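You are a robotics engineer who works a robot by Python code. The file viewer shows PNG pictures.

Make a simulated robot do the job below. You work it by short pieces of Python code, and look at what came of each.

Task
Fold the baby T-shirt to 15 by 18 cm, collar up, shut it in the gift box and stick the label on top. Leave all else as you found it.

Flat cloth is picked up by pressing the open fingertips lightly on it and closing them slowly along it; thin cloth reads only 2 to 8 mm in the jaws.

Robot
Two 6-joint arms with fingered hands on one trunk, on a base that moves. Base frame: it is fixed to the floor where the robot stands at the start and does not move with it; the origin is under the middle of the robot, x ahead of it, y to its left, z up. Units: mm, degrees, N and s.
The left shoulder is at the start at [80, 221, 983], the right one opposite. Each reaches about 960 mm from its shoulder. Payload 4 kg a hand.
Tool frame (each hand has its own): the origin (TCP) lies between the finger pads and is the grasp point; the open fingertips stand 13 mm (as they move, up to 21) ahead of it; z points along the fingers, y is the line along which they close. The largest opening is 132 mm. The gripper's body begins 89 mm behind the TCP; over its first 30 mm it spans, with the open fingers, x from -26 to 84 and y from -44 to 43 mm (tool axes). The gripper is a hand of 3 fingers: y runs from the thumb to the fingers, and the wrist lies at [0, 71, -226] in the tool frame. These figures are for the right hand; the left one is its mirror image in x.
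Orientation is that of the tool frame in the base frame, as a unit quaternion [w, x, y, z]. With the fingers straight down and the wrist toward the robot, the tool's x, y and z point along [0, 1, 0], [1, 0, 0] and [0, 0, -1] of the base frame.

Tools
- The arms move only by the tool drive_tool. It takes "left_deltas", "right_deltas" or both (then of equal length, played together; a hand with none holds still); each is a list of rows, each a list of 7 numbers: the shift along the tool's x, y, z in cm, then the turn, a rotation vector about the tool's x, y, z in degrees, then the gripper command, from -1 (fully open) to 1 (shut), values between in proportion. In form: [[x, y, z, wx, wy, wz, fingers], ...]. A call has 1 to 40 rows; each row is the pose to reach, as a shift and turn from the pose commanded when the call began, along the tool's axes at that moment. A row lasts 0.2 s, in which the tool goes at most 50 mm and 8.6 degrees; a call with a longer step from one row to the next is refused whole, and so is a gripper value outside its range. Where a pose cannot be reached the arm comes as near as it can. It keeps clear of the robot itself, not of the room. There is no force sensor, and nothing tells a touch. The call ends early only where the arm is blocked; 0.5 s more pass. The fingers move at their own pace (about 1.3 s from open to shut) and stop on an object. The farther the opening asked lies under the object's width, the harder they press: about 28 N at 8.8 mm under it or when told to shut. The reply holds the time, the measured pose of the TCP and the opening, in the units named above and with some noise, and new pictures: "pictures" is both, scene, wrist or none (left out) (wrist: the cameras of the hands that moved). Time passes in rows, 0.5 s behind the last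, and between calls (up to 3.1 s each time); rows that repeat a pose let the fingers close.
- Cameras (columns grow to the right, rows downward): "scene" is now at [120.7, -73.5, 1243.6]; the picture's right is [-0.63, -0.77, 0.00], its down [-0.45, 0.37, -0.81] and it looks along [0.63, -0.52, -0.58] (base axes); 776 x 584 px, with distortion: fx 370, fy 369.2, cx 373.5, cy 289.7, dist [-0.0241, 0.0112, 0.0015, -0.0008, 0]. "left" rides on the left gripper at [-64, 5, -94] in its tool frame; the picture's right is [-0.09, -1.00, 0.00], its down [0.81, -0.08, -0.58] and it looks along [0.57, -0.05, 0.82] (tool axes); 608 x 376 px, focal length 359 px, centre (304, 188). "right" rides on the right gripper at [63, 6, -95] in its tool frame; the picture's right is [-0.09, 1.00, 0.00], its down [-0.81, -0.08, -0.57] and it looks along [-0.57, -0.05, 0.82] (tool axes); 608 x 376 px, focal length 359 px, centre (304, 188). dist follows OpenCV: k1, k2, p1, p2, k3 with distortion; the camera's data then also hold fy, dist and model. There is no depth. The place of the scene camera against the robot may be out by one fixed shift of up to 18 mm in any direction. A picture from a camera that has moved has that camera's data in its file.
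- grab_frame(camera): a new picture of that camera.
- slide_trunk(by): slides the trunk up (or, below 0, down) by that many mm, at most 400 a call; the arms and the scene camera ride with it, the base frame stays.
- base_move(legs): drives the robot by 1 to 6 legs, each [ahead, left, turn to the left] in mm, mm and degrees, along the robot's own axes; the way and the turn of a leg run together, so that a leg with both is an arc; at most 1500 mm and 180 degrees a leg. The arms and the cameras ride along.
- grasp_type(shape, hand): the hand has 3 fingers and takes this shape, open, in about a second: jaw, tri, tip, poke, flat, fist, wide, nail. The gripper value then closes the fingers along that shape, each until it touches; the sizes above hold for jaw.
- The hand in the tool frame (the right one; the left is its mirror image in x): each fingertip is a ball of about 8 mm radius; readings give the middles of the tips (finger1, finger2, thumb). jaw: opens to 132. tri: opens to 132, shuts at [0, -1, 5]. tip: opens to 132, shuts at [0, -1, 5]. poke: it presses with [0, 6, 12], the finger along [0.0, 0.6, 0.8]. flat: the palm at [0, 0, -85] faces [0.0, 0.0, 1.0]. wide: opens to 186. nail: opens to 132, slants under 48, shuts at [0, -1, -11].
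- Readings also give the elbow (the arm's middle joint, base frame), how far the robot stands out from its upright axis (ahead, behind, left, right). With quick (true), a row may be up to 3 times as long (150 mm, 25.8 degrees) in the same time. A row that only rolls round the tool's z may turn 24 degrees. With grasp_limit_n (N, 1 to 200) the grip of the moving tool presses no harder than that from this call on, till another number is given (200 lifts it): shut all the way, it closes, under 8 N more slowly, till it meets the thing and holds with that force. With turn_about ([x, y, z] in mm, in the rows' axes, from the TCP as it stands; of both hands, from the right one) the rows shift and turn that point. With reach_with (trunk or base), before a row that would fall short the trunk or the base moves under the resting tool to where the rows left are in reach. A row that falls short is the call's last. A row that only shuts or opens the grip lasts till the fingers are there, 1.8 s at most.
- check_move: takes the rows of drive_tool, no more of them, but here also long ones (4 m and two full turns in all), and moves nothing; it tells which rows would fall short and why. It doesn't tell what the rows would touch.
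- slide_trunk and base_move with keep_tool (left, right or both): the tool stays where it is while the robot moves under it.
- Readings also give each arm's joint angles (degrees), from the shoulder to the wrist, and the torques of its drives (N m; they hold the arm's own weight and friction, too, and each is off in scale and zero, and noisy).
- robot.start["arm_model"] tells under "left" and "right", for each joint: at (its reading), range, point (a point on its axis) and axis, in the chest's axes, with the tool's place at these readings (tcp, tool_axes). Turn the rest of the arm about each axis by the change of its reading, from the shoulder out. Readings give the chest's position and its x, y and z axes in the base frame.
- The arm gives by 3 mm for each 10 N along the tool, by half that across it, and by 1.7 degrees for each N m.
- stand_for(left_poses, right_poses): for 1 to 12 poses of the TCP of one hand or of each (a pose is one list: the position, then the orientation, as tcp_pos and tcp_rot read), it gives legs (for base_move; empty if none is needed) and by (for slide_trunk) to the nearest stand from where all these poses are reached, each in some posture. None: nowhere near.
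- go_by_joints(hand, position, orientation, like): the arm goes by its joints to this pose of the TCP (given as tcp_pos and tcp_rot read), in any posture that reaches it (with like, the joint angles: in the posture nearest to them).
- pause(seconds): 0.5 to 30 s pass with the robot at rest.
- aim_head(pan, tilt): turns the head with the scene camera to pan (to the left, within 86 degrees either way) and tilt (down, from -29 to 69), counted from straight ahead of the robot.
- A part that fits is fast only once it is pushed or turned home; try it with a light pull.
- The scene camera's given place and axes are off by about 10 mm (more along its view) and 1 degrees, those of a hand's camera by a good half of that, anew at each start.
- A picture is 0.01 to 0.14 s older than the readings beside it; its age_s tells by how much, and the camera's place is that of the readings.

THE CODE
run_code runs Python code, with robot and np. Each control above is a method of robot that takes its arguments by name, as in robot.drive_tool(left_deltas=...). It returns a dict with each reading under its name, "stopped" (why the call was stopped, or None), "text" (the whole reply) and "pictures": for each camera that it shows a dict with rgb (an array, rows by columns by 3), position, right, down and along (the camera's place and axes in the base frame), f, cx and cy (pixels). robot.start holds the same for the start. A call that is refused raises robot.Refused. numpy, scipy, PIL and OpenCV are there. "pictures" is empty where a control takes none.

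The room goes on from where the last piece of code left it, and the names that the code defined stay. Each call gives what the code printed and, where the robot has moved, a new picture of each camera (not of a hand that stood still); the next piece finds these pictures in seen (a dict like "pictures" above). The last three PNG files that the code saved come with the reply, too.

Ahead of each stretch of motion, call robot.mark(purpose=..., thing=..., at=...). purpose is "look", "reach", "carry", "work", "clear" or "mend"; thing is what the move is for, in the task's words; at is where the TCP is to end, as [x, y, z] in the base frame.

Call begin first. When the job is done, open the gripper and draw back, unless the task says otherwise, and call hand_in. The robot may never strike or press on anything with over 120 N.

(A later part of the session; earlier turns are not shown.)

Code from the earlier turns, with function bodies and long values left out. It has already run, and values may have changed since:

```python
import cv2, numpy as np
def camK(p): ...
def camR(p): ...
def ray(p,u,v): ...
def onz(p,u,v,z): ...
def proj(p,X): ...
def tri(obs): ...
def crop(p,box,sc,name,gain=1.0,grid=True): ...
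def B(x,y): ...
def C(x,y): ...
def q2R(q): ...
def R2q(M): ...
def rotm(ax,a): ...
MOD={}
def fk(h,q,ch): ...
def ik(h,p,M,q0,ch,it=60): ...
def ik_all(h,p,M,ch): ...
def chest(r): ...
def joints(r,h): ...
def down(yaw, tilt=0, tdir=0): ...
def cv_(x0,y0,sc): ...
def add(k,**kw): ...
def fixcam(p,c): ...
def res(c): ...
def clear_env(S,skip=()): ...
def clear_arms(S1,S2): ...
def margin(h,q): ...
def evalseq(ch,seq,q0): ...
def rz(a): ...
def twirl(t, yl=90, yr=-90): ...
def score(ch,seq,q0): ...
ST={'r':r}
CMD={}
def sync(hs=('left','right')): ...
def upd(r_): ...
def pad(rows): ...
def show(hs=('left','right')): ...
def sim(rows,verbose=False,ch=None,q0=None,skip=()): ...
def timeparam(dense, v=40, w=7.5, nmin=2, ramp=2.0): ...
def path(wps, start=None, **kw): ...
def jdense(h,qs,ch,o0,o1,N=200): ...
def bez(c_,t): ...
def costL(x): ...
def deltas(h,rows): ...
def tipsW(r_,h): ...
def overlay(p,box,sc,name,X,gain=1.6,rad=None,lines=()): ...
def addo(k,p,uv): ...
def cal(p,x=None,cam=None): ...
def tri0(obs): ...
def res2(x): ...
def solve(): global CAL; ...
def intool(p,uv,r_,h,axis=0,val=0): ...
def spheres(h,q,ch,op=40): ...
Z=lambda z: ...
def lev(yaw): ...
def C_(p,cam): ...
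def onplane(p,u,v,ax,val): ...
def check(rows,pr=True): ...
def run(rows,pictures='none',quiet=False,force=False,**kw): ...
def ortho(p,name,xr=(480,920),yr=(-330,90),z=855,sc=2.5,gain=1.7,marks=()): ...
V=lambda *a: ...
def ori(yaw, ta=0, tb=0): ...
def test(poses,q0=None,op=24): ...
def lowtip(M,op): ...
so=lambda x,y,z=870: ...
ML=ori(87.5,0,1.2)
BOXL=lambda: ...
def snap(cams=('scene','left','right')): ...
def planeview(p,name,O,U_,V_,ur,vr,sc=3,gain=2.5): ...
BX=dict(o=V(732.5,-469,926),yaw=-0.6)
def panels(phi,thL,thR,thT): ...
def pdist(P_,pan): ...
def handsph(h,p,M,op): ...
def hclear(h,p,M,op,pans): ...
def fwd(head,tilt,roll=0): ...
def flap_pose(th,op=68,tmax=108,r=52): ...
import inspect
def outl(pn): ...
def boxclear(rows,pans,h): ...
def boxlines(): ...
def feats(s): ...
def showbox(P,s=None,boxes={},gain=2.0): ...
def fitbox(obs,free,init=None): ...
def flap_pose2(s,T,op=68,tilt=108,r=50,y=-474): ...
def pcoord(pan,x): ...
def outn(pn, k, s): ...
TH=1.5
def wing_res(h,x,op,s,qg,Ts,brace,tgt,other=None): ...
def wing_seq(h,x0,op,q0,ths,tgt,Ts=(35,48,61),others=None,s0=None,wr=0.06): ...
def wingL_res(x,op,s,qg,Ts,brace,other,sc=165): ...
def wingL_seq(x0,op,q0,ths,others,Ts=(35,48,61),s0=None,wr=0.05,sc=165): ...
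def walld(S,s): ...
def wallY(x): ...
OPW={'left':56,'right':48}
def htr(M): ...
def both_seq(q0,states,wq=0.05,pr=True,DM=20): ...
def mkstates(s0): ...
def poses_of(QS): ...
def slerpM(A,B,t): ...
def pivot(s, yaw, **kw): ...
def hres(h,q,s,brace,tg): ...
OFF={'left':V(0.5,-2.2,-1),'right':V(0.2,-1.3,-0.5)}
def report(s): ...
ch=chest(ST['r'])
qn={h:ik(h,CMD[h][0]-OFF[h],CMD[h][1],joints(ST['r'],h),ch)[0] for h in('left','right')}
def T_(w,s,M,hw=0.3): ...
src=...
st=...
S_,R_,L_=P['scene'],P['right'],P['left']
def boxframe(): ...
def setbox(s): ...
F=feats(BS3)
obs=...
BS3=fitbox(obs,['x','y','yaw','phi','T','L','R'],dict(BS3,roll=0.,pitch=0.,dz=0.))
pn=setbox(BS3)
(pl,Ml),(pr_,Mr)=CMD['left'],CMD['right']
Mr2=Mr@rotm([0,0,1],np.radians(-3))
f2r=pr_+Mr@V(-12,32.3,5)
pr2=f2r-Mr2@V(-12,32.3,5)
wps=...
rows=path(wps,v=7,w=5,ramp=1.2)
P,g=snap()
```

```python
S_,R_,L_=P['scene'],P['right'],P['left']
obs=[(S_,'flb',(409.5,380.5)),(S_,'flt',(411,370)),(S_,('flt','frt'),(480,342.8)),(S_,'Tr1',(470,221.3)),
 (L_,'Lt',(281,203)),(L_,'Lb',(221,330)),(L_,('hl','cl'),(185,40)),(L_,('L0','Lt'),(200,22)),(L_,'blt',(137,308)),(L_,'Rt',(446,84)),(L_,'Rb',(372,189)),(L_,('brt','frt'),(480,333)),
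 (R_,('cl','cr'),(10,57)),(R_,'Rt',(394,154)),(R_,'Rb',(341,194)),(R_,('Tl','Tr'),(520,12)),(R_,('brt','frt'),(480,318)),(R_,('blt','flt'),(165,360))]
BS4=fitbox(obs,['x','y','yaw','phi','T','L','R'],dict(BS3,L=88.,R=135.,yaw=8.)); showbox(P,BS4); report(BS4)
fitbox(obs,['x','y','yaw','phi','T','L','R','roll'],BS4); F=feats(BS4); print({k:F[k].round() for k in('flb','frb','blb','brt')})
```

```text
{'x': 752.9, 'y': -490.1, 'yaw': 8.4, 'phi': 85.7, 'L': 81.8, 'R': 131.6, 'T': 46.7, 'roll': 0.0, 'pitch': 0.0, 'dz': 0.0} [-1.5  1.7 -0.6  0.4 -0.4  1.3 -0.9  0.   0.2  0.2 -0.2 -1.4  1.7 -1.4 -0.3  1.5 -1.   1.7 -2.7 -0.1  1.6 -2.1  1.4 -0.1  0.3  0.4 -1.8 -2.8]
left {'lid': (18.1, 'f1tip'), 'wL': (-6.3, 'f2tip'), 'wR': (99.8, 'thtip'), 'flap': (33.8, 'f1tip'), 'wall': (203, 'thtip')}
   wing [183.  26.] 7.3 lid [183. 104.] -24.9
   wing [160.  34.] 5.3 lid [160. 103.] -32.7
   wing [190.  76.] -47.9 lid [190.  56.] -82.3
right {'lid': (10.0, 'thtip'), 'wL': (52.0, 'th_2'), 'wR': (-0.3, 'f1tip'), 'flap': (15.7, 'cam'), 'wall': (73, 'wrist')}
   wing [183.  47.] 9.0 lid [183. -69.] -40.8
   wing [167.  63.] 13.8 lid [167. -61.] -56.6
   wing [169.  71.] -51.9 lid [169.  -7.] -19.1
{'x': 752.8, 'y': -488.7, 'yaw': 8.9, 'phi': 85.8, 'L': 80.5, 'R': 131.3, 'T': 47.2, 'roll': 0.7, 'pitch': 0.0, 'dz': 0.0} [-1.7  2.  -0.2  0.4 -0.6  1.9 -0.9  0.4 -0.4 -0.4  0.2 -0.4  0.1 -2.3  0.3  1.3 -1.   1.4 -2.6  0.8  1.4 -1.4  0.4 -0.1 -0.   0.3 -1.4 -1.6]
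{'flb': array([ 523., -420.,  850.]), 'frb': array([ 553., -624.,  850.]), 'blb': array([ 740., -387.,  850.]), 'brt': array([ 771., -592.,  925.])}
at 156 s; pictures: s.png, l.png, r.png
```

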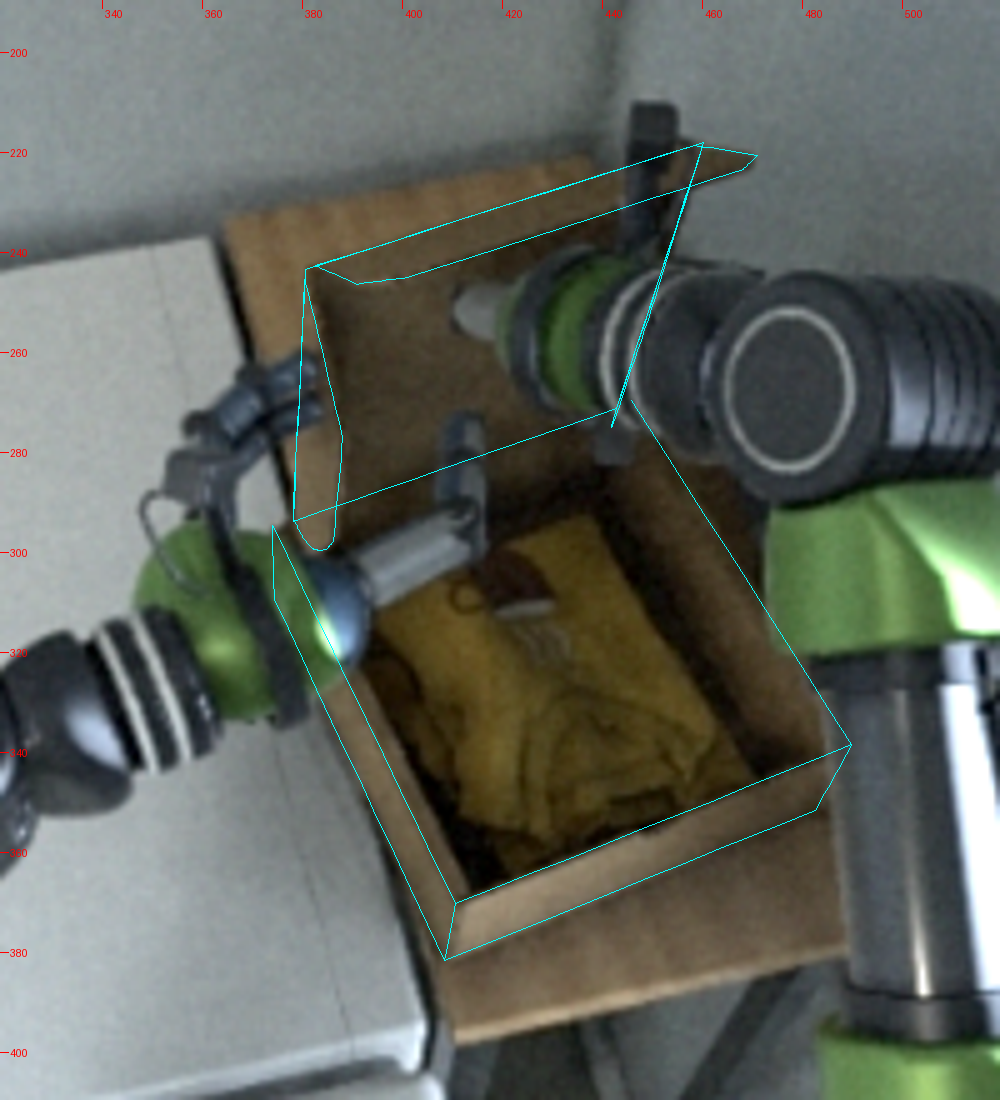

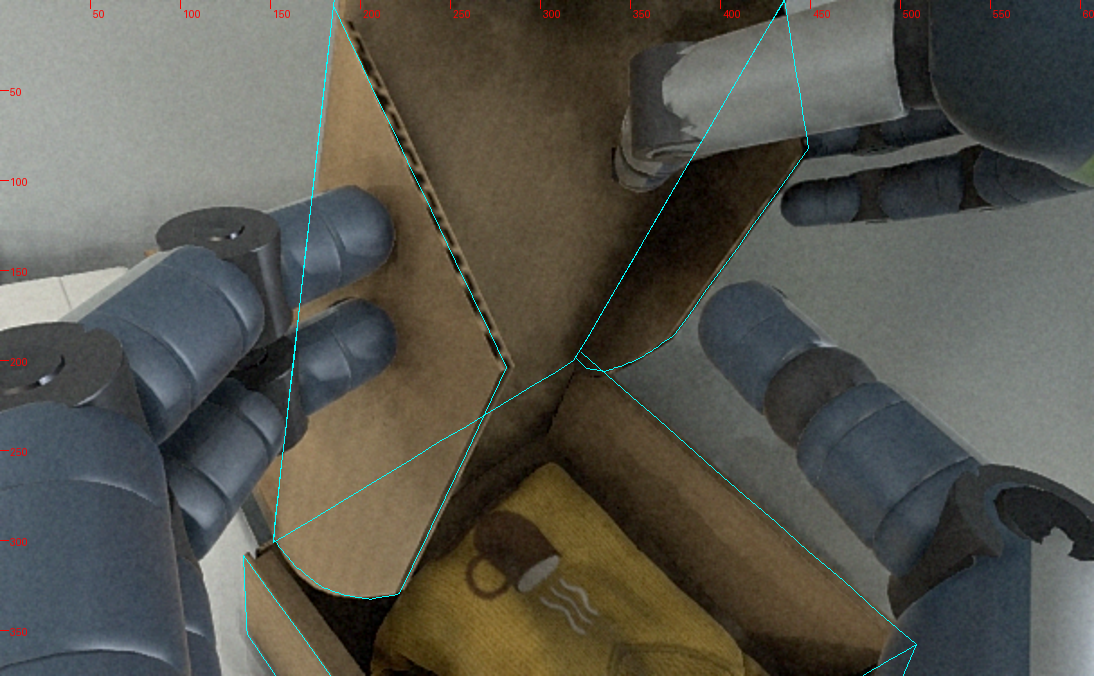

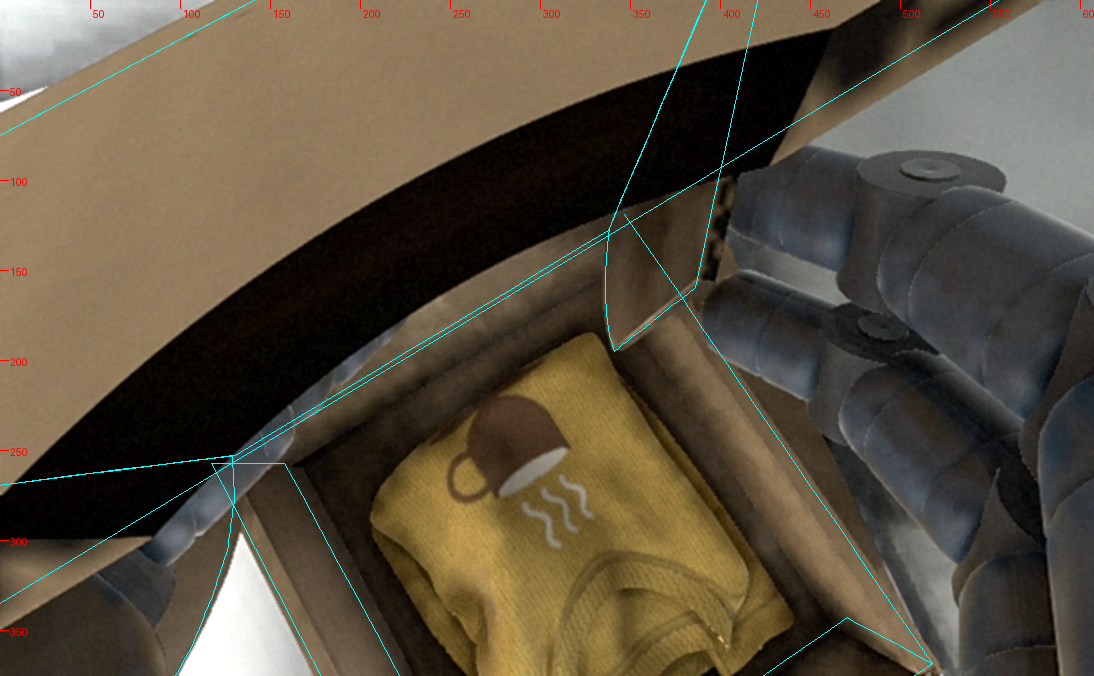

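```python
def wingpt(s,k,u,w,d):
    pn=setbox(s); O,a,b,_=pn[k]; return O+a*u+b*w+outn(pn,k,s)*d
(pl,Ml),(pr_,Mr)=CMD['left'],CMD['right']
l0=wingpt(BS4,'wL',160,34,5.3); r0=wingpt(BS4,'wR',183,47,9)
wps={'left':[],'right':[]}
for L,R_a,dy,yaw,wl,wr,dl,dr in ((68,116,5,7.5,36,49,5.3,10),(52,99,12,6,38.5,49,5.3,14),(34,80,18,5,41,48,9,23)):
    s=dict(BS4,L=float(L),R=float(R_a),y=BS4['y']+dy,yaw=yaw)
    a=wingpt(s,'wL',160,wl,dl)-l0; b=wingpt(s,'wR',183,wr,dr)-r0; a[2]=0;b[2]=0; print(a.round(1),b.round(1))
    wps['left'].append((pl+a,Ml,56)); wps['right'].append((pr_+b,Mr,48))
    print(hclear('right',pr_+b-OFF['right'],Mr,48,setbox(s)))
rows=path(wps,v=10,w=5,ramp=1.2); sim(rows,skip=('back',))
```

```text
[ 2.  14.4  0. ] [-6.9 -7.1  0. ]
{'lid': (18.2, 'thtip'), 'wL': (70.4, 'th_2'), 'wR': (0.7, 'f1tip'), 'flap': (19.6, 'cam'), 'wall': (66, 'wrist')}
[ 8.  32.7  0. ] [ -9.4 -17.5   0. ]
{'lid': (21.9, 'thtip'), 'wL': (90.0, 'th_2'), 'wR': (1.0, 'f2tip'), 'flap': (21.2, 'cam'), 'wall': (55, 'wrist')}
[20.6 51.7  0. ] [ -1.8 -34.6   0. ]
{'lid': (15.8, 'thtip'), 'wL': (110.5, 'th_2'), 'wR': (4.8, 'f2tip'), 'flap': (18.4, 'cam'), 'wall': (38, 'wrist')}
n 7 {'err': (np.float64(0.0), 6, 'right'), 'arms': ((29, 'finger-finger'), 0), 'left': ((138, 'hand-boxL'), 0), 'left_m': (53.0, 3), 'right': ((36, 'fore-rwall'), 6), 'right_m': (25.6, 2)} {'left': [-18.0, 1.0, 93.0, 89.0, -62.0, 17.0], 'right': [13.0, -0.0, 120.0, 35.0, -75.0, 82.0]}
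at 156 s; pictures: none, as the robot has not moved
```

```python
robot.mark(purpose='mend',thing='side wings of the gift box lid',at=wps['right'][-1][0].round().tolist())
r=run(rows)
P,g=snap()
showbox(P,s); print(tipsW(ST['r'],'right').round(1),tipsW(ST['r'],'left').round(1))
```

```text
left [ 690.2 -368.9 1102. ] off [-0.7  2.   0.2] ang 0.2 w 56.3 q [-17.7   1.   93.8  89.4 -62.2  17.7] tq [0.64, 10.13, 7.95, 0.69, 0.06, -0.13]
right [ 706.9 -565.4 1100. ] off [-0.1  2.   1.4] ang 0.2 w 46.1 q [ 12.9  -0.7 120.3  34.6 -75.2  82.3] tq [-0.44, 9.54, 7.97, 0.2, 0.57, -0.13]
t 158.3 chest [116.8, -264.5, 1500.9] stopped None
[[ 708.  -598.9 1106.8]
 [ 692.6 -595.1 1088.9]
 [ 721.3 -535.7 1094.1]] [[ 720.6 -343.8 1106. ]
 [ 714.  -346.  1082.5]
 [ 670.  -398.8 1109. ]]
at 158 s; pictures: scene, right, left, s.png, l.png, r.png
```

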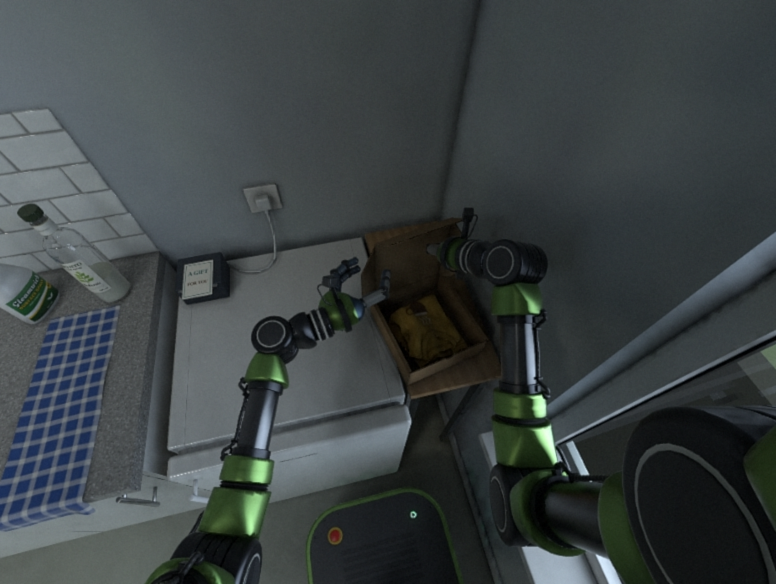

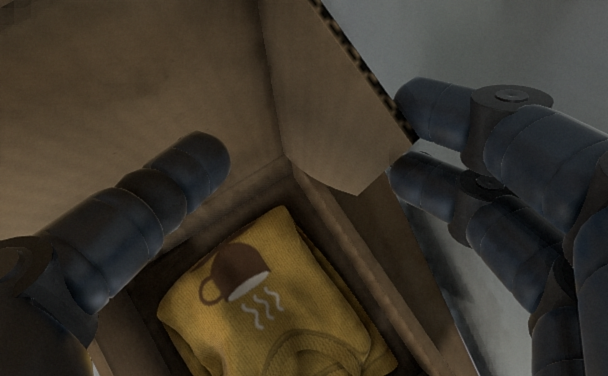

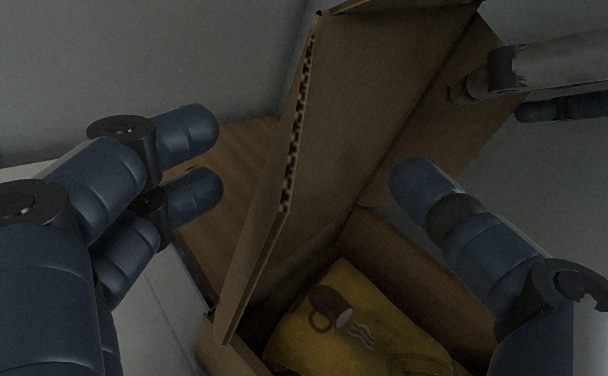

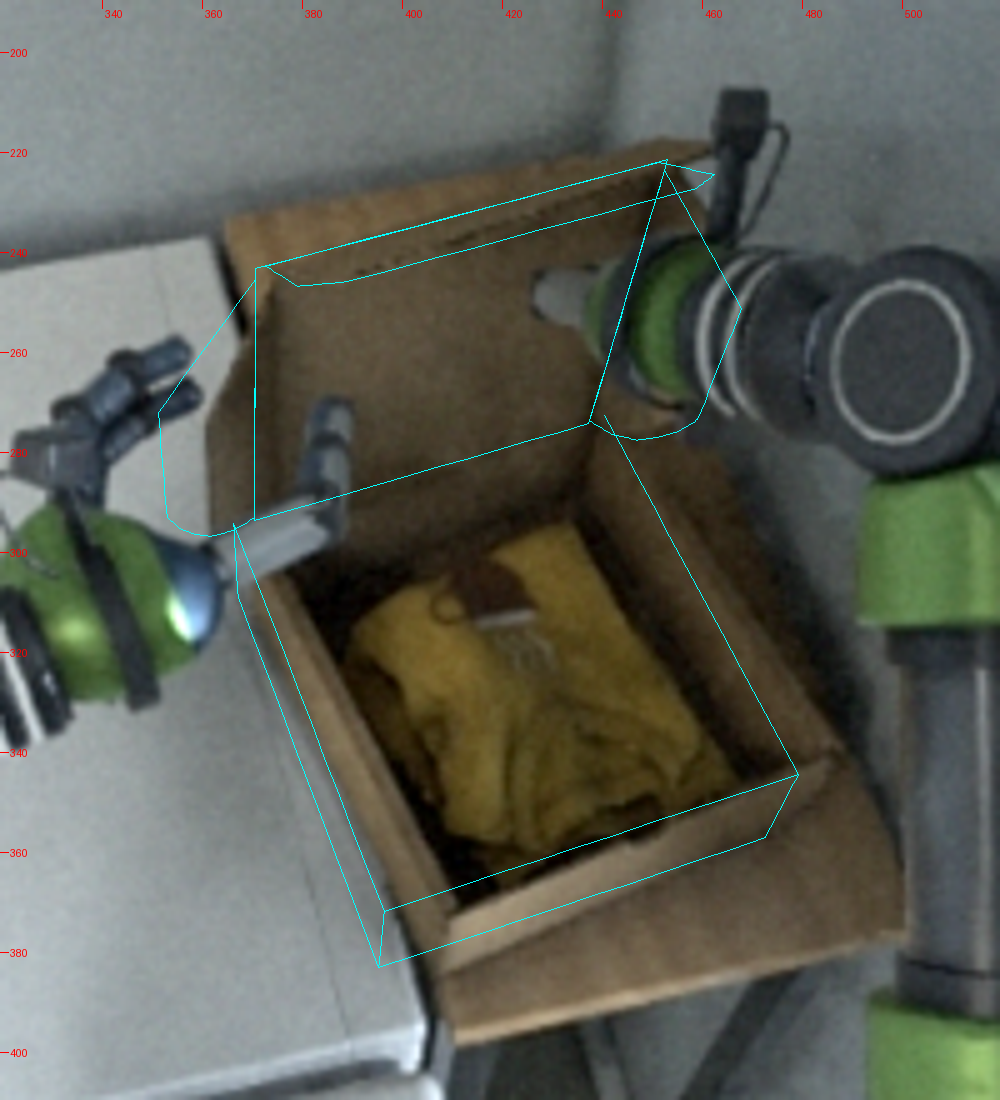

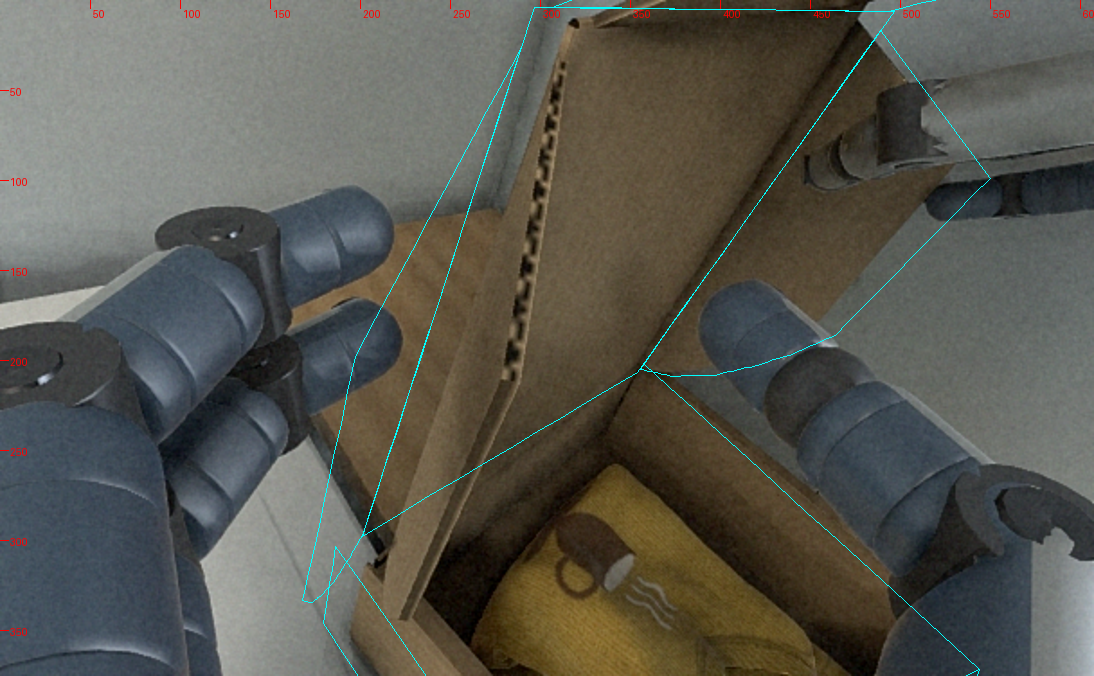

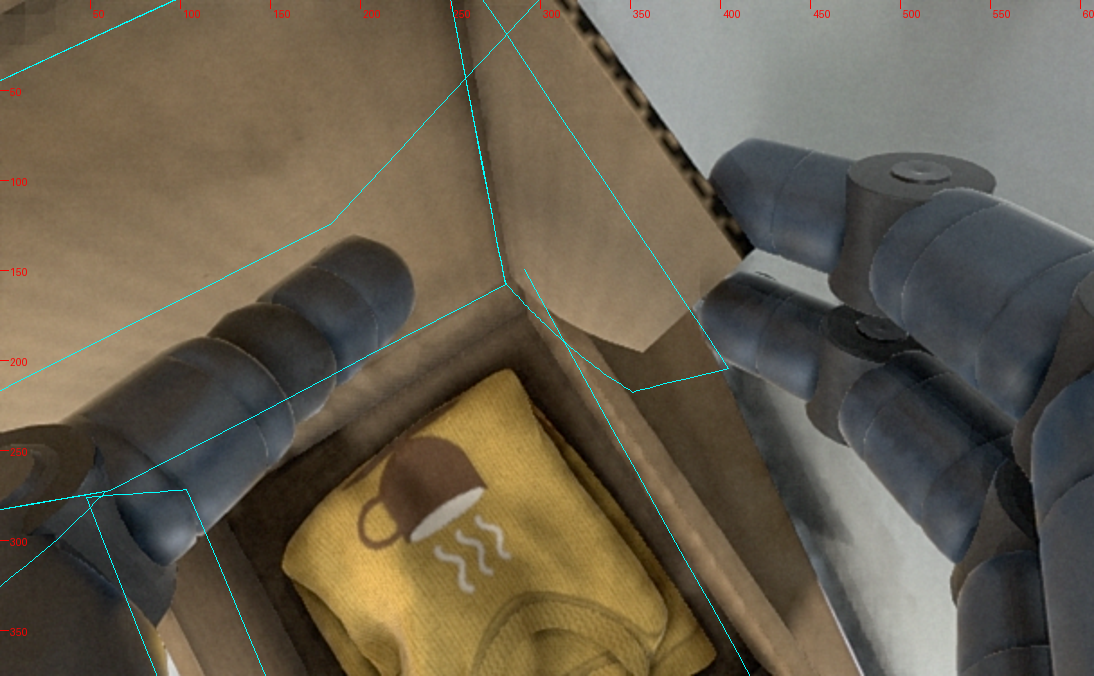

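```python
S_,R_,L_=P['scene'],P['right'],P['left']
obs=[(S_,'flb',(408.3,383.3)),(S_,'flt',(409.5,373.5)),(S_,'frt',(488,339.5)),(S_,'cr',(452.5,217.3)),(S_,'Lt',(360.7,274)),
 (L_,'cl',(319,11)),(L_,'Lt',(284,210)),(L_,'Lb',(226,343)),(L_,'blt',(203,314)),(L_,'Rt',(527,93)),(L_,('brt','frt'),(440,263)),(L_,'R0',(477,12)),
 (R_,'Rt',(415,140)),(R_,'Rb',(357,195)),(R_,('R0','Rt'),(330,25)),(R_,('hr','cr'),(265,50)),(R_,('brt','frt'),(430,335)),(R_,'hr',(284,156))]
BS5=fitbox(obs,['x','y','yaw','phi','L','R'],dict(BS4,L=45.,R=75.,yaw=10.)); showbox(P,BS5); report(BS5)
F=feats(BS5); print({k:F[k].round() for k in('flb','frb','blb','brt','Tl','Tr','Rt','Lt')})
```

```text
{'x': 749.0, 'y': -478.3, 'yaw': 10.3, 'phi': 88.0, 'L': 40.0, 'R': 83.2, 'T': 46.7, 'roll': 0.0, 'pitch': 0.0, 'dz': 0.0} [-1.3  1.9 -0.  -0.1 -0.4 -0.8  0.8 -1.  -0.4  1.6  0.5 -0.9  0.   0.5 -0.6  1.6  0.9 -0.2  7.5 -5.4  0.4 -0.2 -3.1 -1.   1.9  0.2 -0.1  0.9  0.6  1.3  0.
 -4.9]
left {'lid': (35.1, 'f2tip'), 'wL': (15.4, 'f2tip'), 'wR': (181.1, 'thtip'), 'flap': (50.6, 'f1tip'), 'wall': (255, 'thtip')}
   wing [180.  33.] 30.3 lid [180. 138.] 2.3
   wing [157.  37.] 23.8 lid [157. 136.] -5.4
   wing [185.  36.] -44.3 lid [185.  92.] -57.2
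right {'lid': (23.3, 'thtip'), 'wL': (102.4, 'th_2'), 'wR': (-0.2, 'f2tip'), 'flap': (22.2, 'cam'), 'wall': (38, 'wrist')}
   wing [183.  57.] 11.6 lid [ 183. -111.] -55.7
   wing [165.  72.] 3.3 lid [ 165. -105.] -70.8
   wing [169.  27.] -45.0 lid [169. -51.] -31.8
{'flb': array([ 516., -415.,  850.]), 'frb': array([ 554., -619.,  850.]), 'blb': array([ 733., -376.,  850.]), 'brt': array([ 770., -580.,  925.]), 'Tl': array([ 679., -417., 1185.]), 'Tr': array([ 705., -560., 1185.]), 'Rt': array([ 697., -590., 1110.]), 'Lt': array([ 676., -346., 1110.])}
at 158 s; pictures: s.png, l.png, r.png
```

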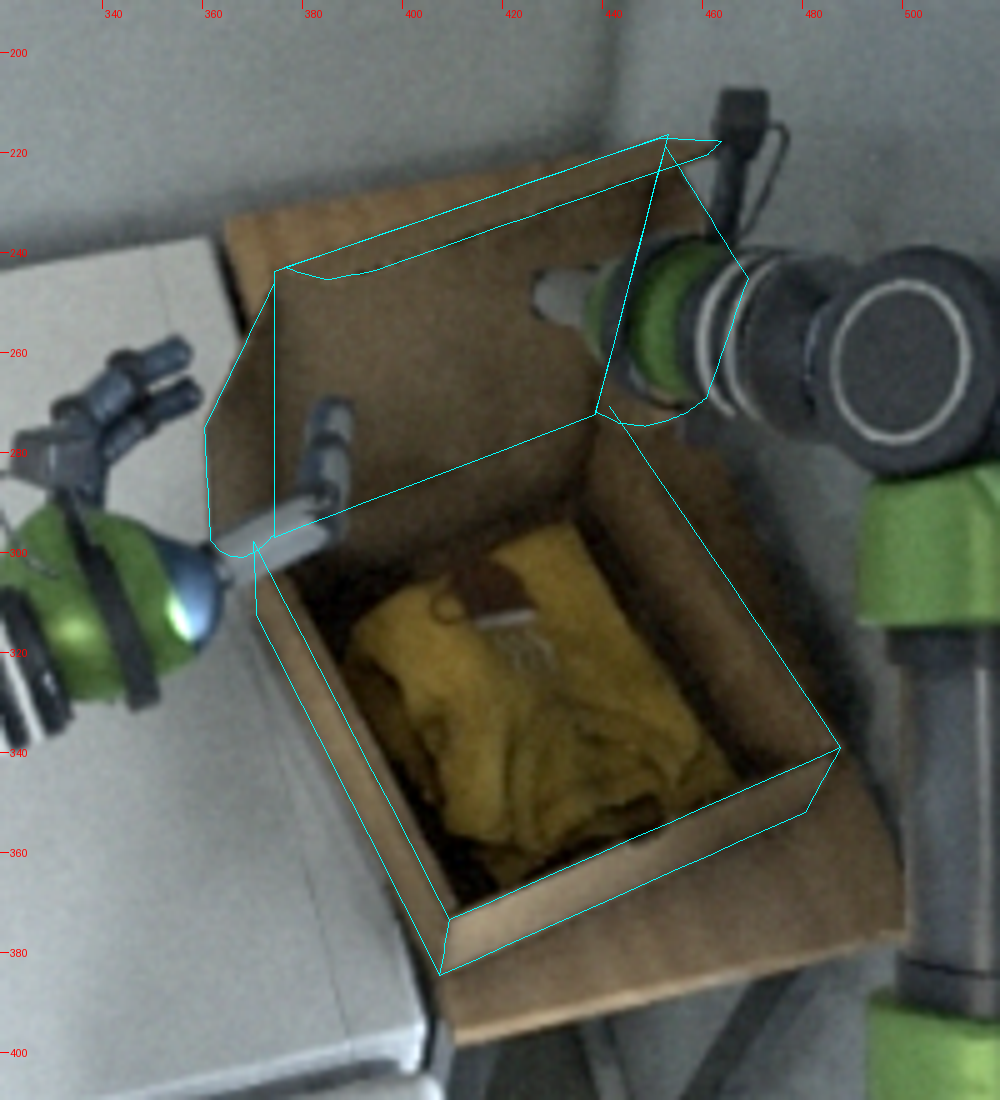

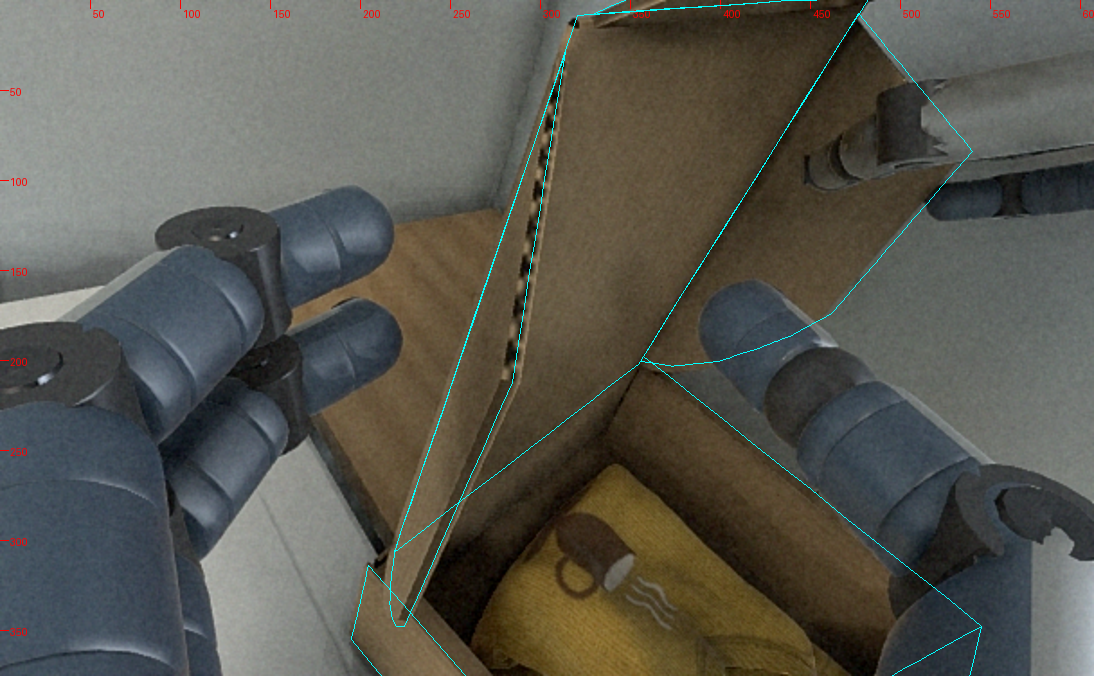

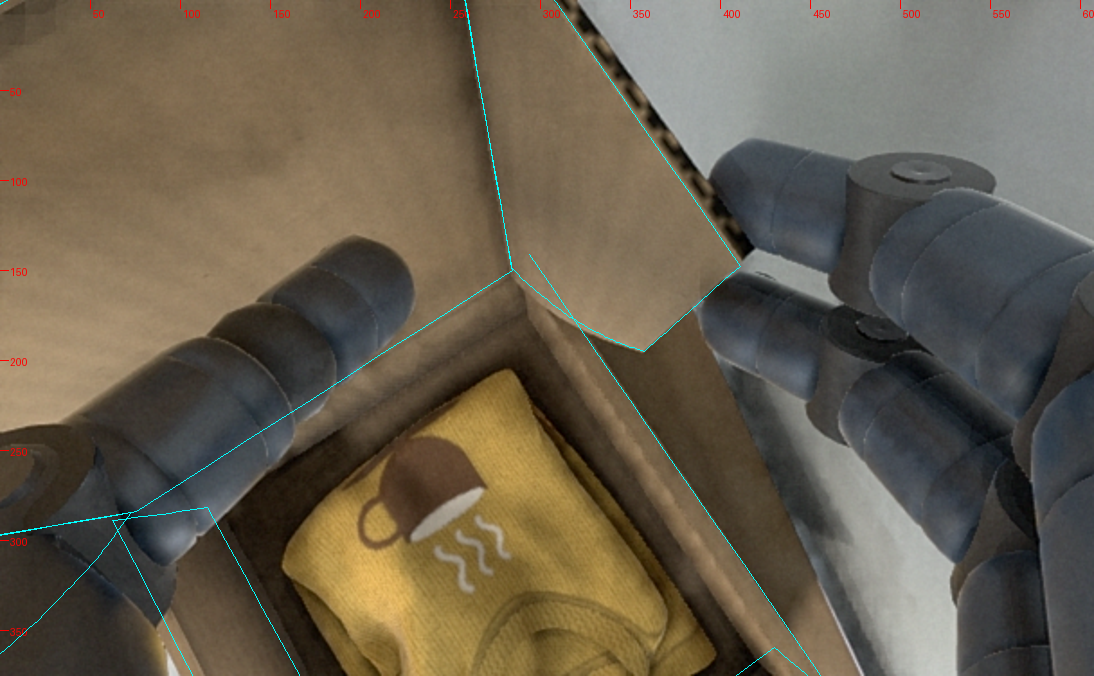

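```python
src=inspect.getsource(hres).replace("u,w=uw[1]","fi=tg['fi']; d=d+(3 if h=='left' else 0); u,w=uw[fi]").replace("out+=[2*d[1],2*min(0,d[0]-1.5),0]","out+=[2*(d[fi]-tg.get('gap',0)),2*min(0,d[1-fi]-tg.get('om',1.0)),0]").replace("mg=np.where(np.isin(N,['f1_0','f2_0','th_0']),0.5,4)","mg=np.where(np.isin(N,['f1_0','f2_0','th_0']),0.5,4)-(3*fs if h=='left' else 0)")
exec(src)
ch=chest(ST['r']); OFF={'left':V(0.7,-2.0,-0.3),'right':V(0.2,-1.8,-1.0)}
qn={h:ik(h,CMD[h][0]-OFF[h],CMD[h][1],joints(ST['r'],h),ch)[0] for h in('left','right')}
def T2(fi,w,s,M,hw=0.3,**k): return dict(fi=fi,edge=False,w=w,ww=0.8,s=s,sw=0.6,htr=M,hw=hw,**k)
ML=CMD['left'][1]; B=dict(BS5,T=47.)
st=[(dict(B,R=80.),(0,0),T2(1,57,167,ML,gap=3,om=0),T2(0,37,180,fwd(-20,48,72),om=-3)),
    (dict(B,L=62.,R=86.,yaw=8.,y=-477.),(0,0),T2(1,54.5,167,ML),T2(0,36,180,fwd(-20,48,72),om=-1)),
    (dict(B,L=82.,R=97.,yaw=4.5,y=-475.,x=748.),(0,0),T2(1,52,167,ML),T2(0,34,180,fwd(-20,48,73))),
    (dict(B,L=100.,R=106.,yaw=1.,y=-473.,x=746.),(0,0),T2(1,50,167,ML),T2(0,32.5,180,fwd(-20,48,74)))]
BE=st[-1][0]
for ph in (78,68,58,48,40,33):
    st.append((dict(BE,phi=float(ph)),(0,0),T2(1,50,167,fwd(-43,83+(88-ph)*0.1,-100),0.3),T2(0,32.5,180,fwd(-19,48+(88-ph)*0.7,78),0.05)))
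QS4=both_seq(np.r_[qn['left'],qn['right']],st,DM=14)
```

```text
Traceback (most recent call last):
  File "code116", line 1, in <module>
    src=inspect.getsource(hres).replace("u,w=uw[1]","fi=tg['fi']; d=d+(3 if h=='left' else 0); u,w=uw[fi]").replace("out+=[2*d[1],2*min(0,d[0]-1.5),0]","out+=[2*(d[fi]-tg.get('gap',0)),2*min(0,d[1-fi]-tg.get('om',1.0)),0]").replace("mg=np.where(np.isin(N,['f1_0','f2_0','th_0']),0.5,4)","mg=np.where(np.isin(N,['f1_0','f2_0','th_0']),0.5,4)-(3*fs if h=='left' else 0)")
        ~~~~~~~~~~~~~~~~~^^^^^^
OSError: could not get source code
at 158 s; pictures: none, as the robot has not moved
```

```python
def hres(h,q,s,brace,tg):
    op=OPW[h]; p,M,_,_=fk(h,q,ch); k='wR' if h=='right' else 'wL'; pn=setbox(s); S,N=handsph(h,p,M,op); N=np.array(N); out=[]
    n=outn(pn,k,s); fs=np.array([nm[0]=='f' for nm in N]); ti=np.isin(N,['f1tip','f2tip']); tips=S[ti,:3]; bias=3 if h=='left' else 0; d=(tips-pn[k][0])@n-8-TH+bias
    uw=np.array([pcoord(pn[k],t) for t in tips]); fi=tg['fi']; u,w=uw[fi]
    out+=[2*(d[fi]-tg.get('gap',0)),2*min(0,d[1-fi]-tg.get('om',1.0))]
    out+=[tg['ww']*(w-tg['w']),tg['sw']*(u-tg['s'])]
    th=S[N=='thtip',:3][0]; dl=-(th-pn['lid'][0])@outn(pn,'lid',s)-8-TH; ut,wt=pcoord(pn['lid'],th)
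    out+=[brace*dl,2*min(0,dl-2),0.8*max(0,abs(wt)-77)*(dl<40)]
    rest=~(ti|(N=='thtip')); mg=np.where(np.isin(N,['f1_0','f2_0','th_0']),0.5,4)-bias*fs
    for kk in('lid','wL','wR'): out+=list(0.8*np.minimum(0,pdist(S[:,:3],pn[kk])-S[:,3]-mg)*rest)
    out+=list(0.5*np.minimum(0,pdist(S[:,:3],pn['flap'])-S[:,3]-7))+list(0.6*np.minimum(0,walld(S,s)-8))
    A=spheres(h,q,ch,op); rg=MOD[h]['rng']
    out+=list(0.5*np.minimum(0,np.minimum(q-rg[:,0],rg[:,1]-q)-6))+[0.3*min(0,abs(q[4])-26)]+list(0.5*np.minimum(0,A[:,1]-A[:,3]-wallY(A[:,0])-19))
    return np.array(out),A,f"f({u:.0f},{w:.0f}) d{d.round(0)} th({ut:.0f},{wt:.0f},{dl:.0f})"
ch=chest(ST['r']); OFF={'left':V(0.7,-2.0,-0.3),'right':V(0.2,-1.8,-1.0)}
qn={h:ik(h,CMD[h][0]-OFF[h],CMD[h][1],joints(ST['r'],h),ch)[0] for h in('left','right')}
def T2(fi,w,s,M,hw=0.3,**k): return dict(fi=fi,edge=False,w=w,ww=0.8,s=s,sw=0.6,htr=M,hw=hw,**k)
ML=CMD['left'][1]; B=dict(BS5,T=47.)
st=[(dict(B,R=80.),(0,0),T2(1,57,167,ML,gap=3,om=0),T2(0,37,180,fwd(-20,48,72),om=-3)),
    (dict(B,L=62.,R=86.,yaw=8.,y=-477.),(0,0),T2(1,54.5,167,ML),T2(0,36,180,fwd(-20,48,72),om=-1)),
    (dict(B,L=82.,R=97.,yaw=4.5,y=-475.,x=748.),(0,0),T2(1,52,167,ML),T2(0,34,180,fwd(-20,48,73))),
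    (dict(B,L=100.,R=106.,yaw=1.,y=-473.,x=746.),(0,0),T2(1,50,167,ML),T2(0,32.5,180,fwd(-20,48,74)))]
BE=st[-1][0]
for ph in (78,68,58,48,40,33):
    st.append((dict(BE,phi=float(ph)),(0,0),T2(1,50,167,fwd(-43,83+(88-ph)*0.1,-100),0.3),T2(0,32.5,180,fwd(-19,48+(88-ph)*0.7,78),0.05)))
QS4=both_seq(np.r_[qn['left'],qn['right']],st,DM=14)
```

```text
phi88 th40 c3 D89
  L [ 665. -367. 1111.] [ -42.   83. -101.] [-19.  -3.  99.  88. -61.  20.] f(167,57) d[8. 3.] th(194,98,71) (162, 'hand-boxL') 
  R [ 717. -563. 1091.] [-17.  50.  69.] [ 14.   2. 116.  36. -85.  62.] f(180,38) d[ 0. -2.] th(154,-49,21) (24, 'fore-rwall')
phi88 th62 c0 D69
  L [ 657. -384. 1111.] [ -42.   83. -101.] [-22.  -3.  99.  88. -59.  20.] f(167,54) d[4. 0.] th(194,77,85) (156, 'hand-boxL') 
  R [ 714. -556. 1092.] [-18.  49.  72.] [ 13.   1. 117.  36. -83.  67.] f(180,36) d[ 0. -1.] th(156,-44,20) (35, 'fore-rwall')
phi88 th82 c0 D44
  L [ 659. -396. 1110.] [ -42.   83. -101.] [-23.  -2.  98.  88. -57.  20.] f(167,52) d[2. 0.] th(194,57,88) (152, 'hand-boxL') 
  R [ 707. -544. 1093.] [-20.  48.  73.] [ 11.  -0. 119.  34. -82.  71.] f(180,34) d[0. 2.] th(157,-37,21) (50, 'fore-rwall')
phi88 th100 c0 D22
  L [ 664. -406. 1111.] [ -41.   83. -102.] [-25.  -1.  96.  89. -55.  19.] f(167,50) d[1. 0.] th(195,38,84) (148, 'hand-boxL') 
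  R [ 701. -535. 1093.] [-20.  48.  74.] [  9.  -1. 121.  33. -81.  73.] f(180,32) d[0. 5.] th(158,-31,23) (60, 'fore-rwall')
phi78 th100 c1 D20
  L [ 636. -407. 1098.] [ -40.   85. -101.] [-27.  -5.  97.  92. -52.  12.] f(167,50) d[1. 0.] th(202,38,79) (131, 'hand-boxL') 
  R [ 671. -535. 1083.] [-18.  53.  77.] [ 11.  -9. 124.  36. -73.  67.] f(180,32) d[-0.  6.] th(159,-31,24) (58, 'fore-rwall')
phi68 th100 c1 D20
  L [ 610. -406. 1081.] [ -41.   87. -102.] [-28.  -7.  96.  98. -52.   5.] f(167,50) d[1. 0.] th(208,39,73) (111, 'hand-boxL') 
  R [ 644. -536. 1068.] [-17.  58.  79.] [ 13. -17. 125.  41. -65.  58.] f(180,32) d[-0.  6.] th(158,-31,26) (58, 'fore-rwall')
phi58 th100 c2 D19
  L [ 588. -406. 1060.] [ -41.   89. -102.] [-31. -10.  93. 104. -51.  -4.] f(167,50) d[1. 0.] th(214,40,65) (90, 'hand-boxF') 
  R [ 620. -536. 1047.] [-16.  64.  80.] [ 15. -24. 122.  51. -55.  43.] f(180,32) d[-0.  7.] th(158,-31,28) (58, 'fore-rwall')
phi48 th100 c2 D21
  L [ 570. -406. 1036.] [ -42.   89. -103.] [-32. -11.  90. 109. -52. -11.] f(167,50) d[1. 0.] th(218,41,57) (74, 'hand-boxF') 
  R [ 599. -537. 1024.] [-15.  68.  82.] [ 19. -28. 118.  62. -51.  27.] f(180,33) d[-0.  7.] th(159,-31,30) (55, 'fore-rwall')
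phi40 th100 c3 D21
  L [ 558. -406. 1014.] [ -41.   92. -102.] [-34. -11.  84. 116. -52. -21.] f(167,50) d[1. 0.] th(220,40,50) (60, 'hand-boxF') 
  R [ 587. -537. 1002.] [-14.  74.  84.] [ 21. -30. 111.  76. -49.   9.] f(180,33) d[-0.  7.] th(160,-31,31) (54, 'fore-rwall')
phi33 th100 c2 D23
  L [ 551. -406.  994.] [ -41.   92. -102.] [-35. -10.  80. 119. -53. -26.] f(167,50) d[1. 0.] th(220,41,43) (53, 'hand-boxF') 
  R [ 578. -538.  981.] [-14.  79.  83.] [ 23. -30. 105.  86. -49.  -7.] f(180,33) d[0. 8.] th(159,-32,34) (53, 'fore-rwall')
at 158 s; pictures: none, as the robot has not moved
```

```python
st[0]=(dict(B,R=80.),(0,0),T2(1,57,167,ML,gap=2,om=0),T2(0,37,180,fwd(-19,50,64),om=0.5))
st[1]=(st[1][0],(0,0),st[1][2],T2(0,36,180,fwd(-19,49,67),om=0.5))
st0=(dict(B,R=82.),(0,0),T2(1,50,163,ML,gap=10,om=0),T2(0,55,182,fwd(-21,48,66),om=1.5))
QS4=both_seq(np.r_[qn['left'],qn['right']],[st0]+st[:4],DM=14)
WP4=poses_of(QS4)
for i,dy in ((2,0.7),(3,1.5),(4,2)):
    p,M,o=WP4['left'][i]; WP4['left'][i]=(p+V(0,-dy,0),M,o)
rows=path(WP4,v=9,w=6,ramp=1.5); sim(rows,skip=('back',))
robot.mark(purpose='mend',thing='side wings of the gift box lid',at=WP4['left'][-1][0].round().tolist())
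r=run(rows)
P,g=snap()
showbox(P,BE); print(tipsW(ST['r'],'right').round(1),tipsW(ST['r'],'left').round(1))
```

```text
phi88 th40 c2 D90
  L [ 675. -366. 1108.] [ -42.   83. -101.] [-18.  -1.  97.  89. -62.  19.] f(163,50) d[15. 10.] th(190,97,61) (159, 'hand-boxL') 
  R [ 699. -569. 1089.] [-19.  51.  62.] [ 14.  -0. 119.  32. -88.  58.] f(182,55) d[0. 1.] th(150,-53,42) (29, 'fore-rwall')
phi88 th40 c1 D90
  L [ 664. -368. 1111.] [ -42.   83. -101.] [-19.  -3.  99.  88. -61.  19.] f(167,57) d[7. 2.] th(194,97,72) (162, 'hand-boxL') 
  R [ 716. -564. 1089.] [-17.  52.  65.] [ 14.   1. 117.  35. -85.  56.] f(181,37) d[0. 0.] th(150,-51,24) (26, 'fore-rwall')
phi88 th62 c0 D68
  L [ 657. -384. 1111.] [ -42.   83. -101.] [-22.  -3.  99.  88. -59.  20.] f(167,54) d[4. 0.] th(194,77,85) (156, 'hand-boxL') 
  R [ 712. -557. 1090.] [-18.  49.  68.] [ 13.   1. 117.  35. -86.  63.] f(180,36) d[0. 1.] th(153,-45,23) (34, 'fore-rwall')
phi88 th82 c0 D44
  L [ 659. -396. 1110.] [ -42.   83. -101.] [-23.  -2.  98.  88. -57.  20.] f(167,52) d[2. 0.] th(194,57,88) (152, 'hand-boxL') 
  R [ 707. -544. 1093.] [-19.  48.  73.] [ 11.  -0. 119.  34. -82.  71.] f(180,34) d[0. 2.] th(157,-37,21) (49, 'fore-rwall')
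phi88 th100 c0 D22
  L [ 664. -406. 1111.] [ -41.   83. -102.] [-25.  -1.  96.  89. -55.  19.] f(167,50) d[1. 0.] th(195,38,84) (148, 'hand-boxL') 
  R [ 701. -535. 1093.] [-20.  48.  74.] [ 10.  -1. 121.  33. -81.  73.] f(180,32) d[0. 5.] th(158,-31,23) (60, 'fore-rwall')
n 14 {'err': (np.float64(0.0), 13, 'right'), 'arms': ((19, 'finger-finger'), 13), 'left': ((147, 'hand-boxL'), 13), 'left_m': (48.0, 8), 'right': ((25, 'fore-rwall'), 6), 'right_m': (26.6, 13)} {'left': [-25.0, -0.0, 96.0, 89.0, -54.0, 19.0], 'right': [10.0, -1.0, 120.0, 33.0, -81.0, 72.0]}
left [ 664.6 -407.3 1110.3] off [-0.6  2.9 -0.3] ang 0.2 w 56.6 q [-24.7  -0.6  96.4  89.  -54.7  18.7] tq [-1.01, 9.75, 7.95, 0.79, -0.06, -0.08]
right [ 700.6 -535.  1092.9] off [-0.2  1.7  0.9] ang 0.4 w 47.6 q [  9.5  -1.4 120.8  32.8 -81.2  72.8] tq [-1.78, 8.58, 8.27, 0.59, 0.46, -0.15]
t 161.8 chest [116.4, -264.4, 1500.9] stopped None
[[ 708.7 -569.  1104. ]
 [ 690.7 -567.8 1087.3]
 [ 708.8 -504.3 1082.2]] [[ 694.8 -381.9 1113.8]
 [ 689.3 -383.7 1090.1]
 [ 644.6 -437.3 1117.8]]
at 162 s; pictures: scene, right, left, s.png, l.png, r.png
```

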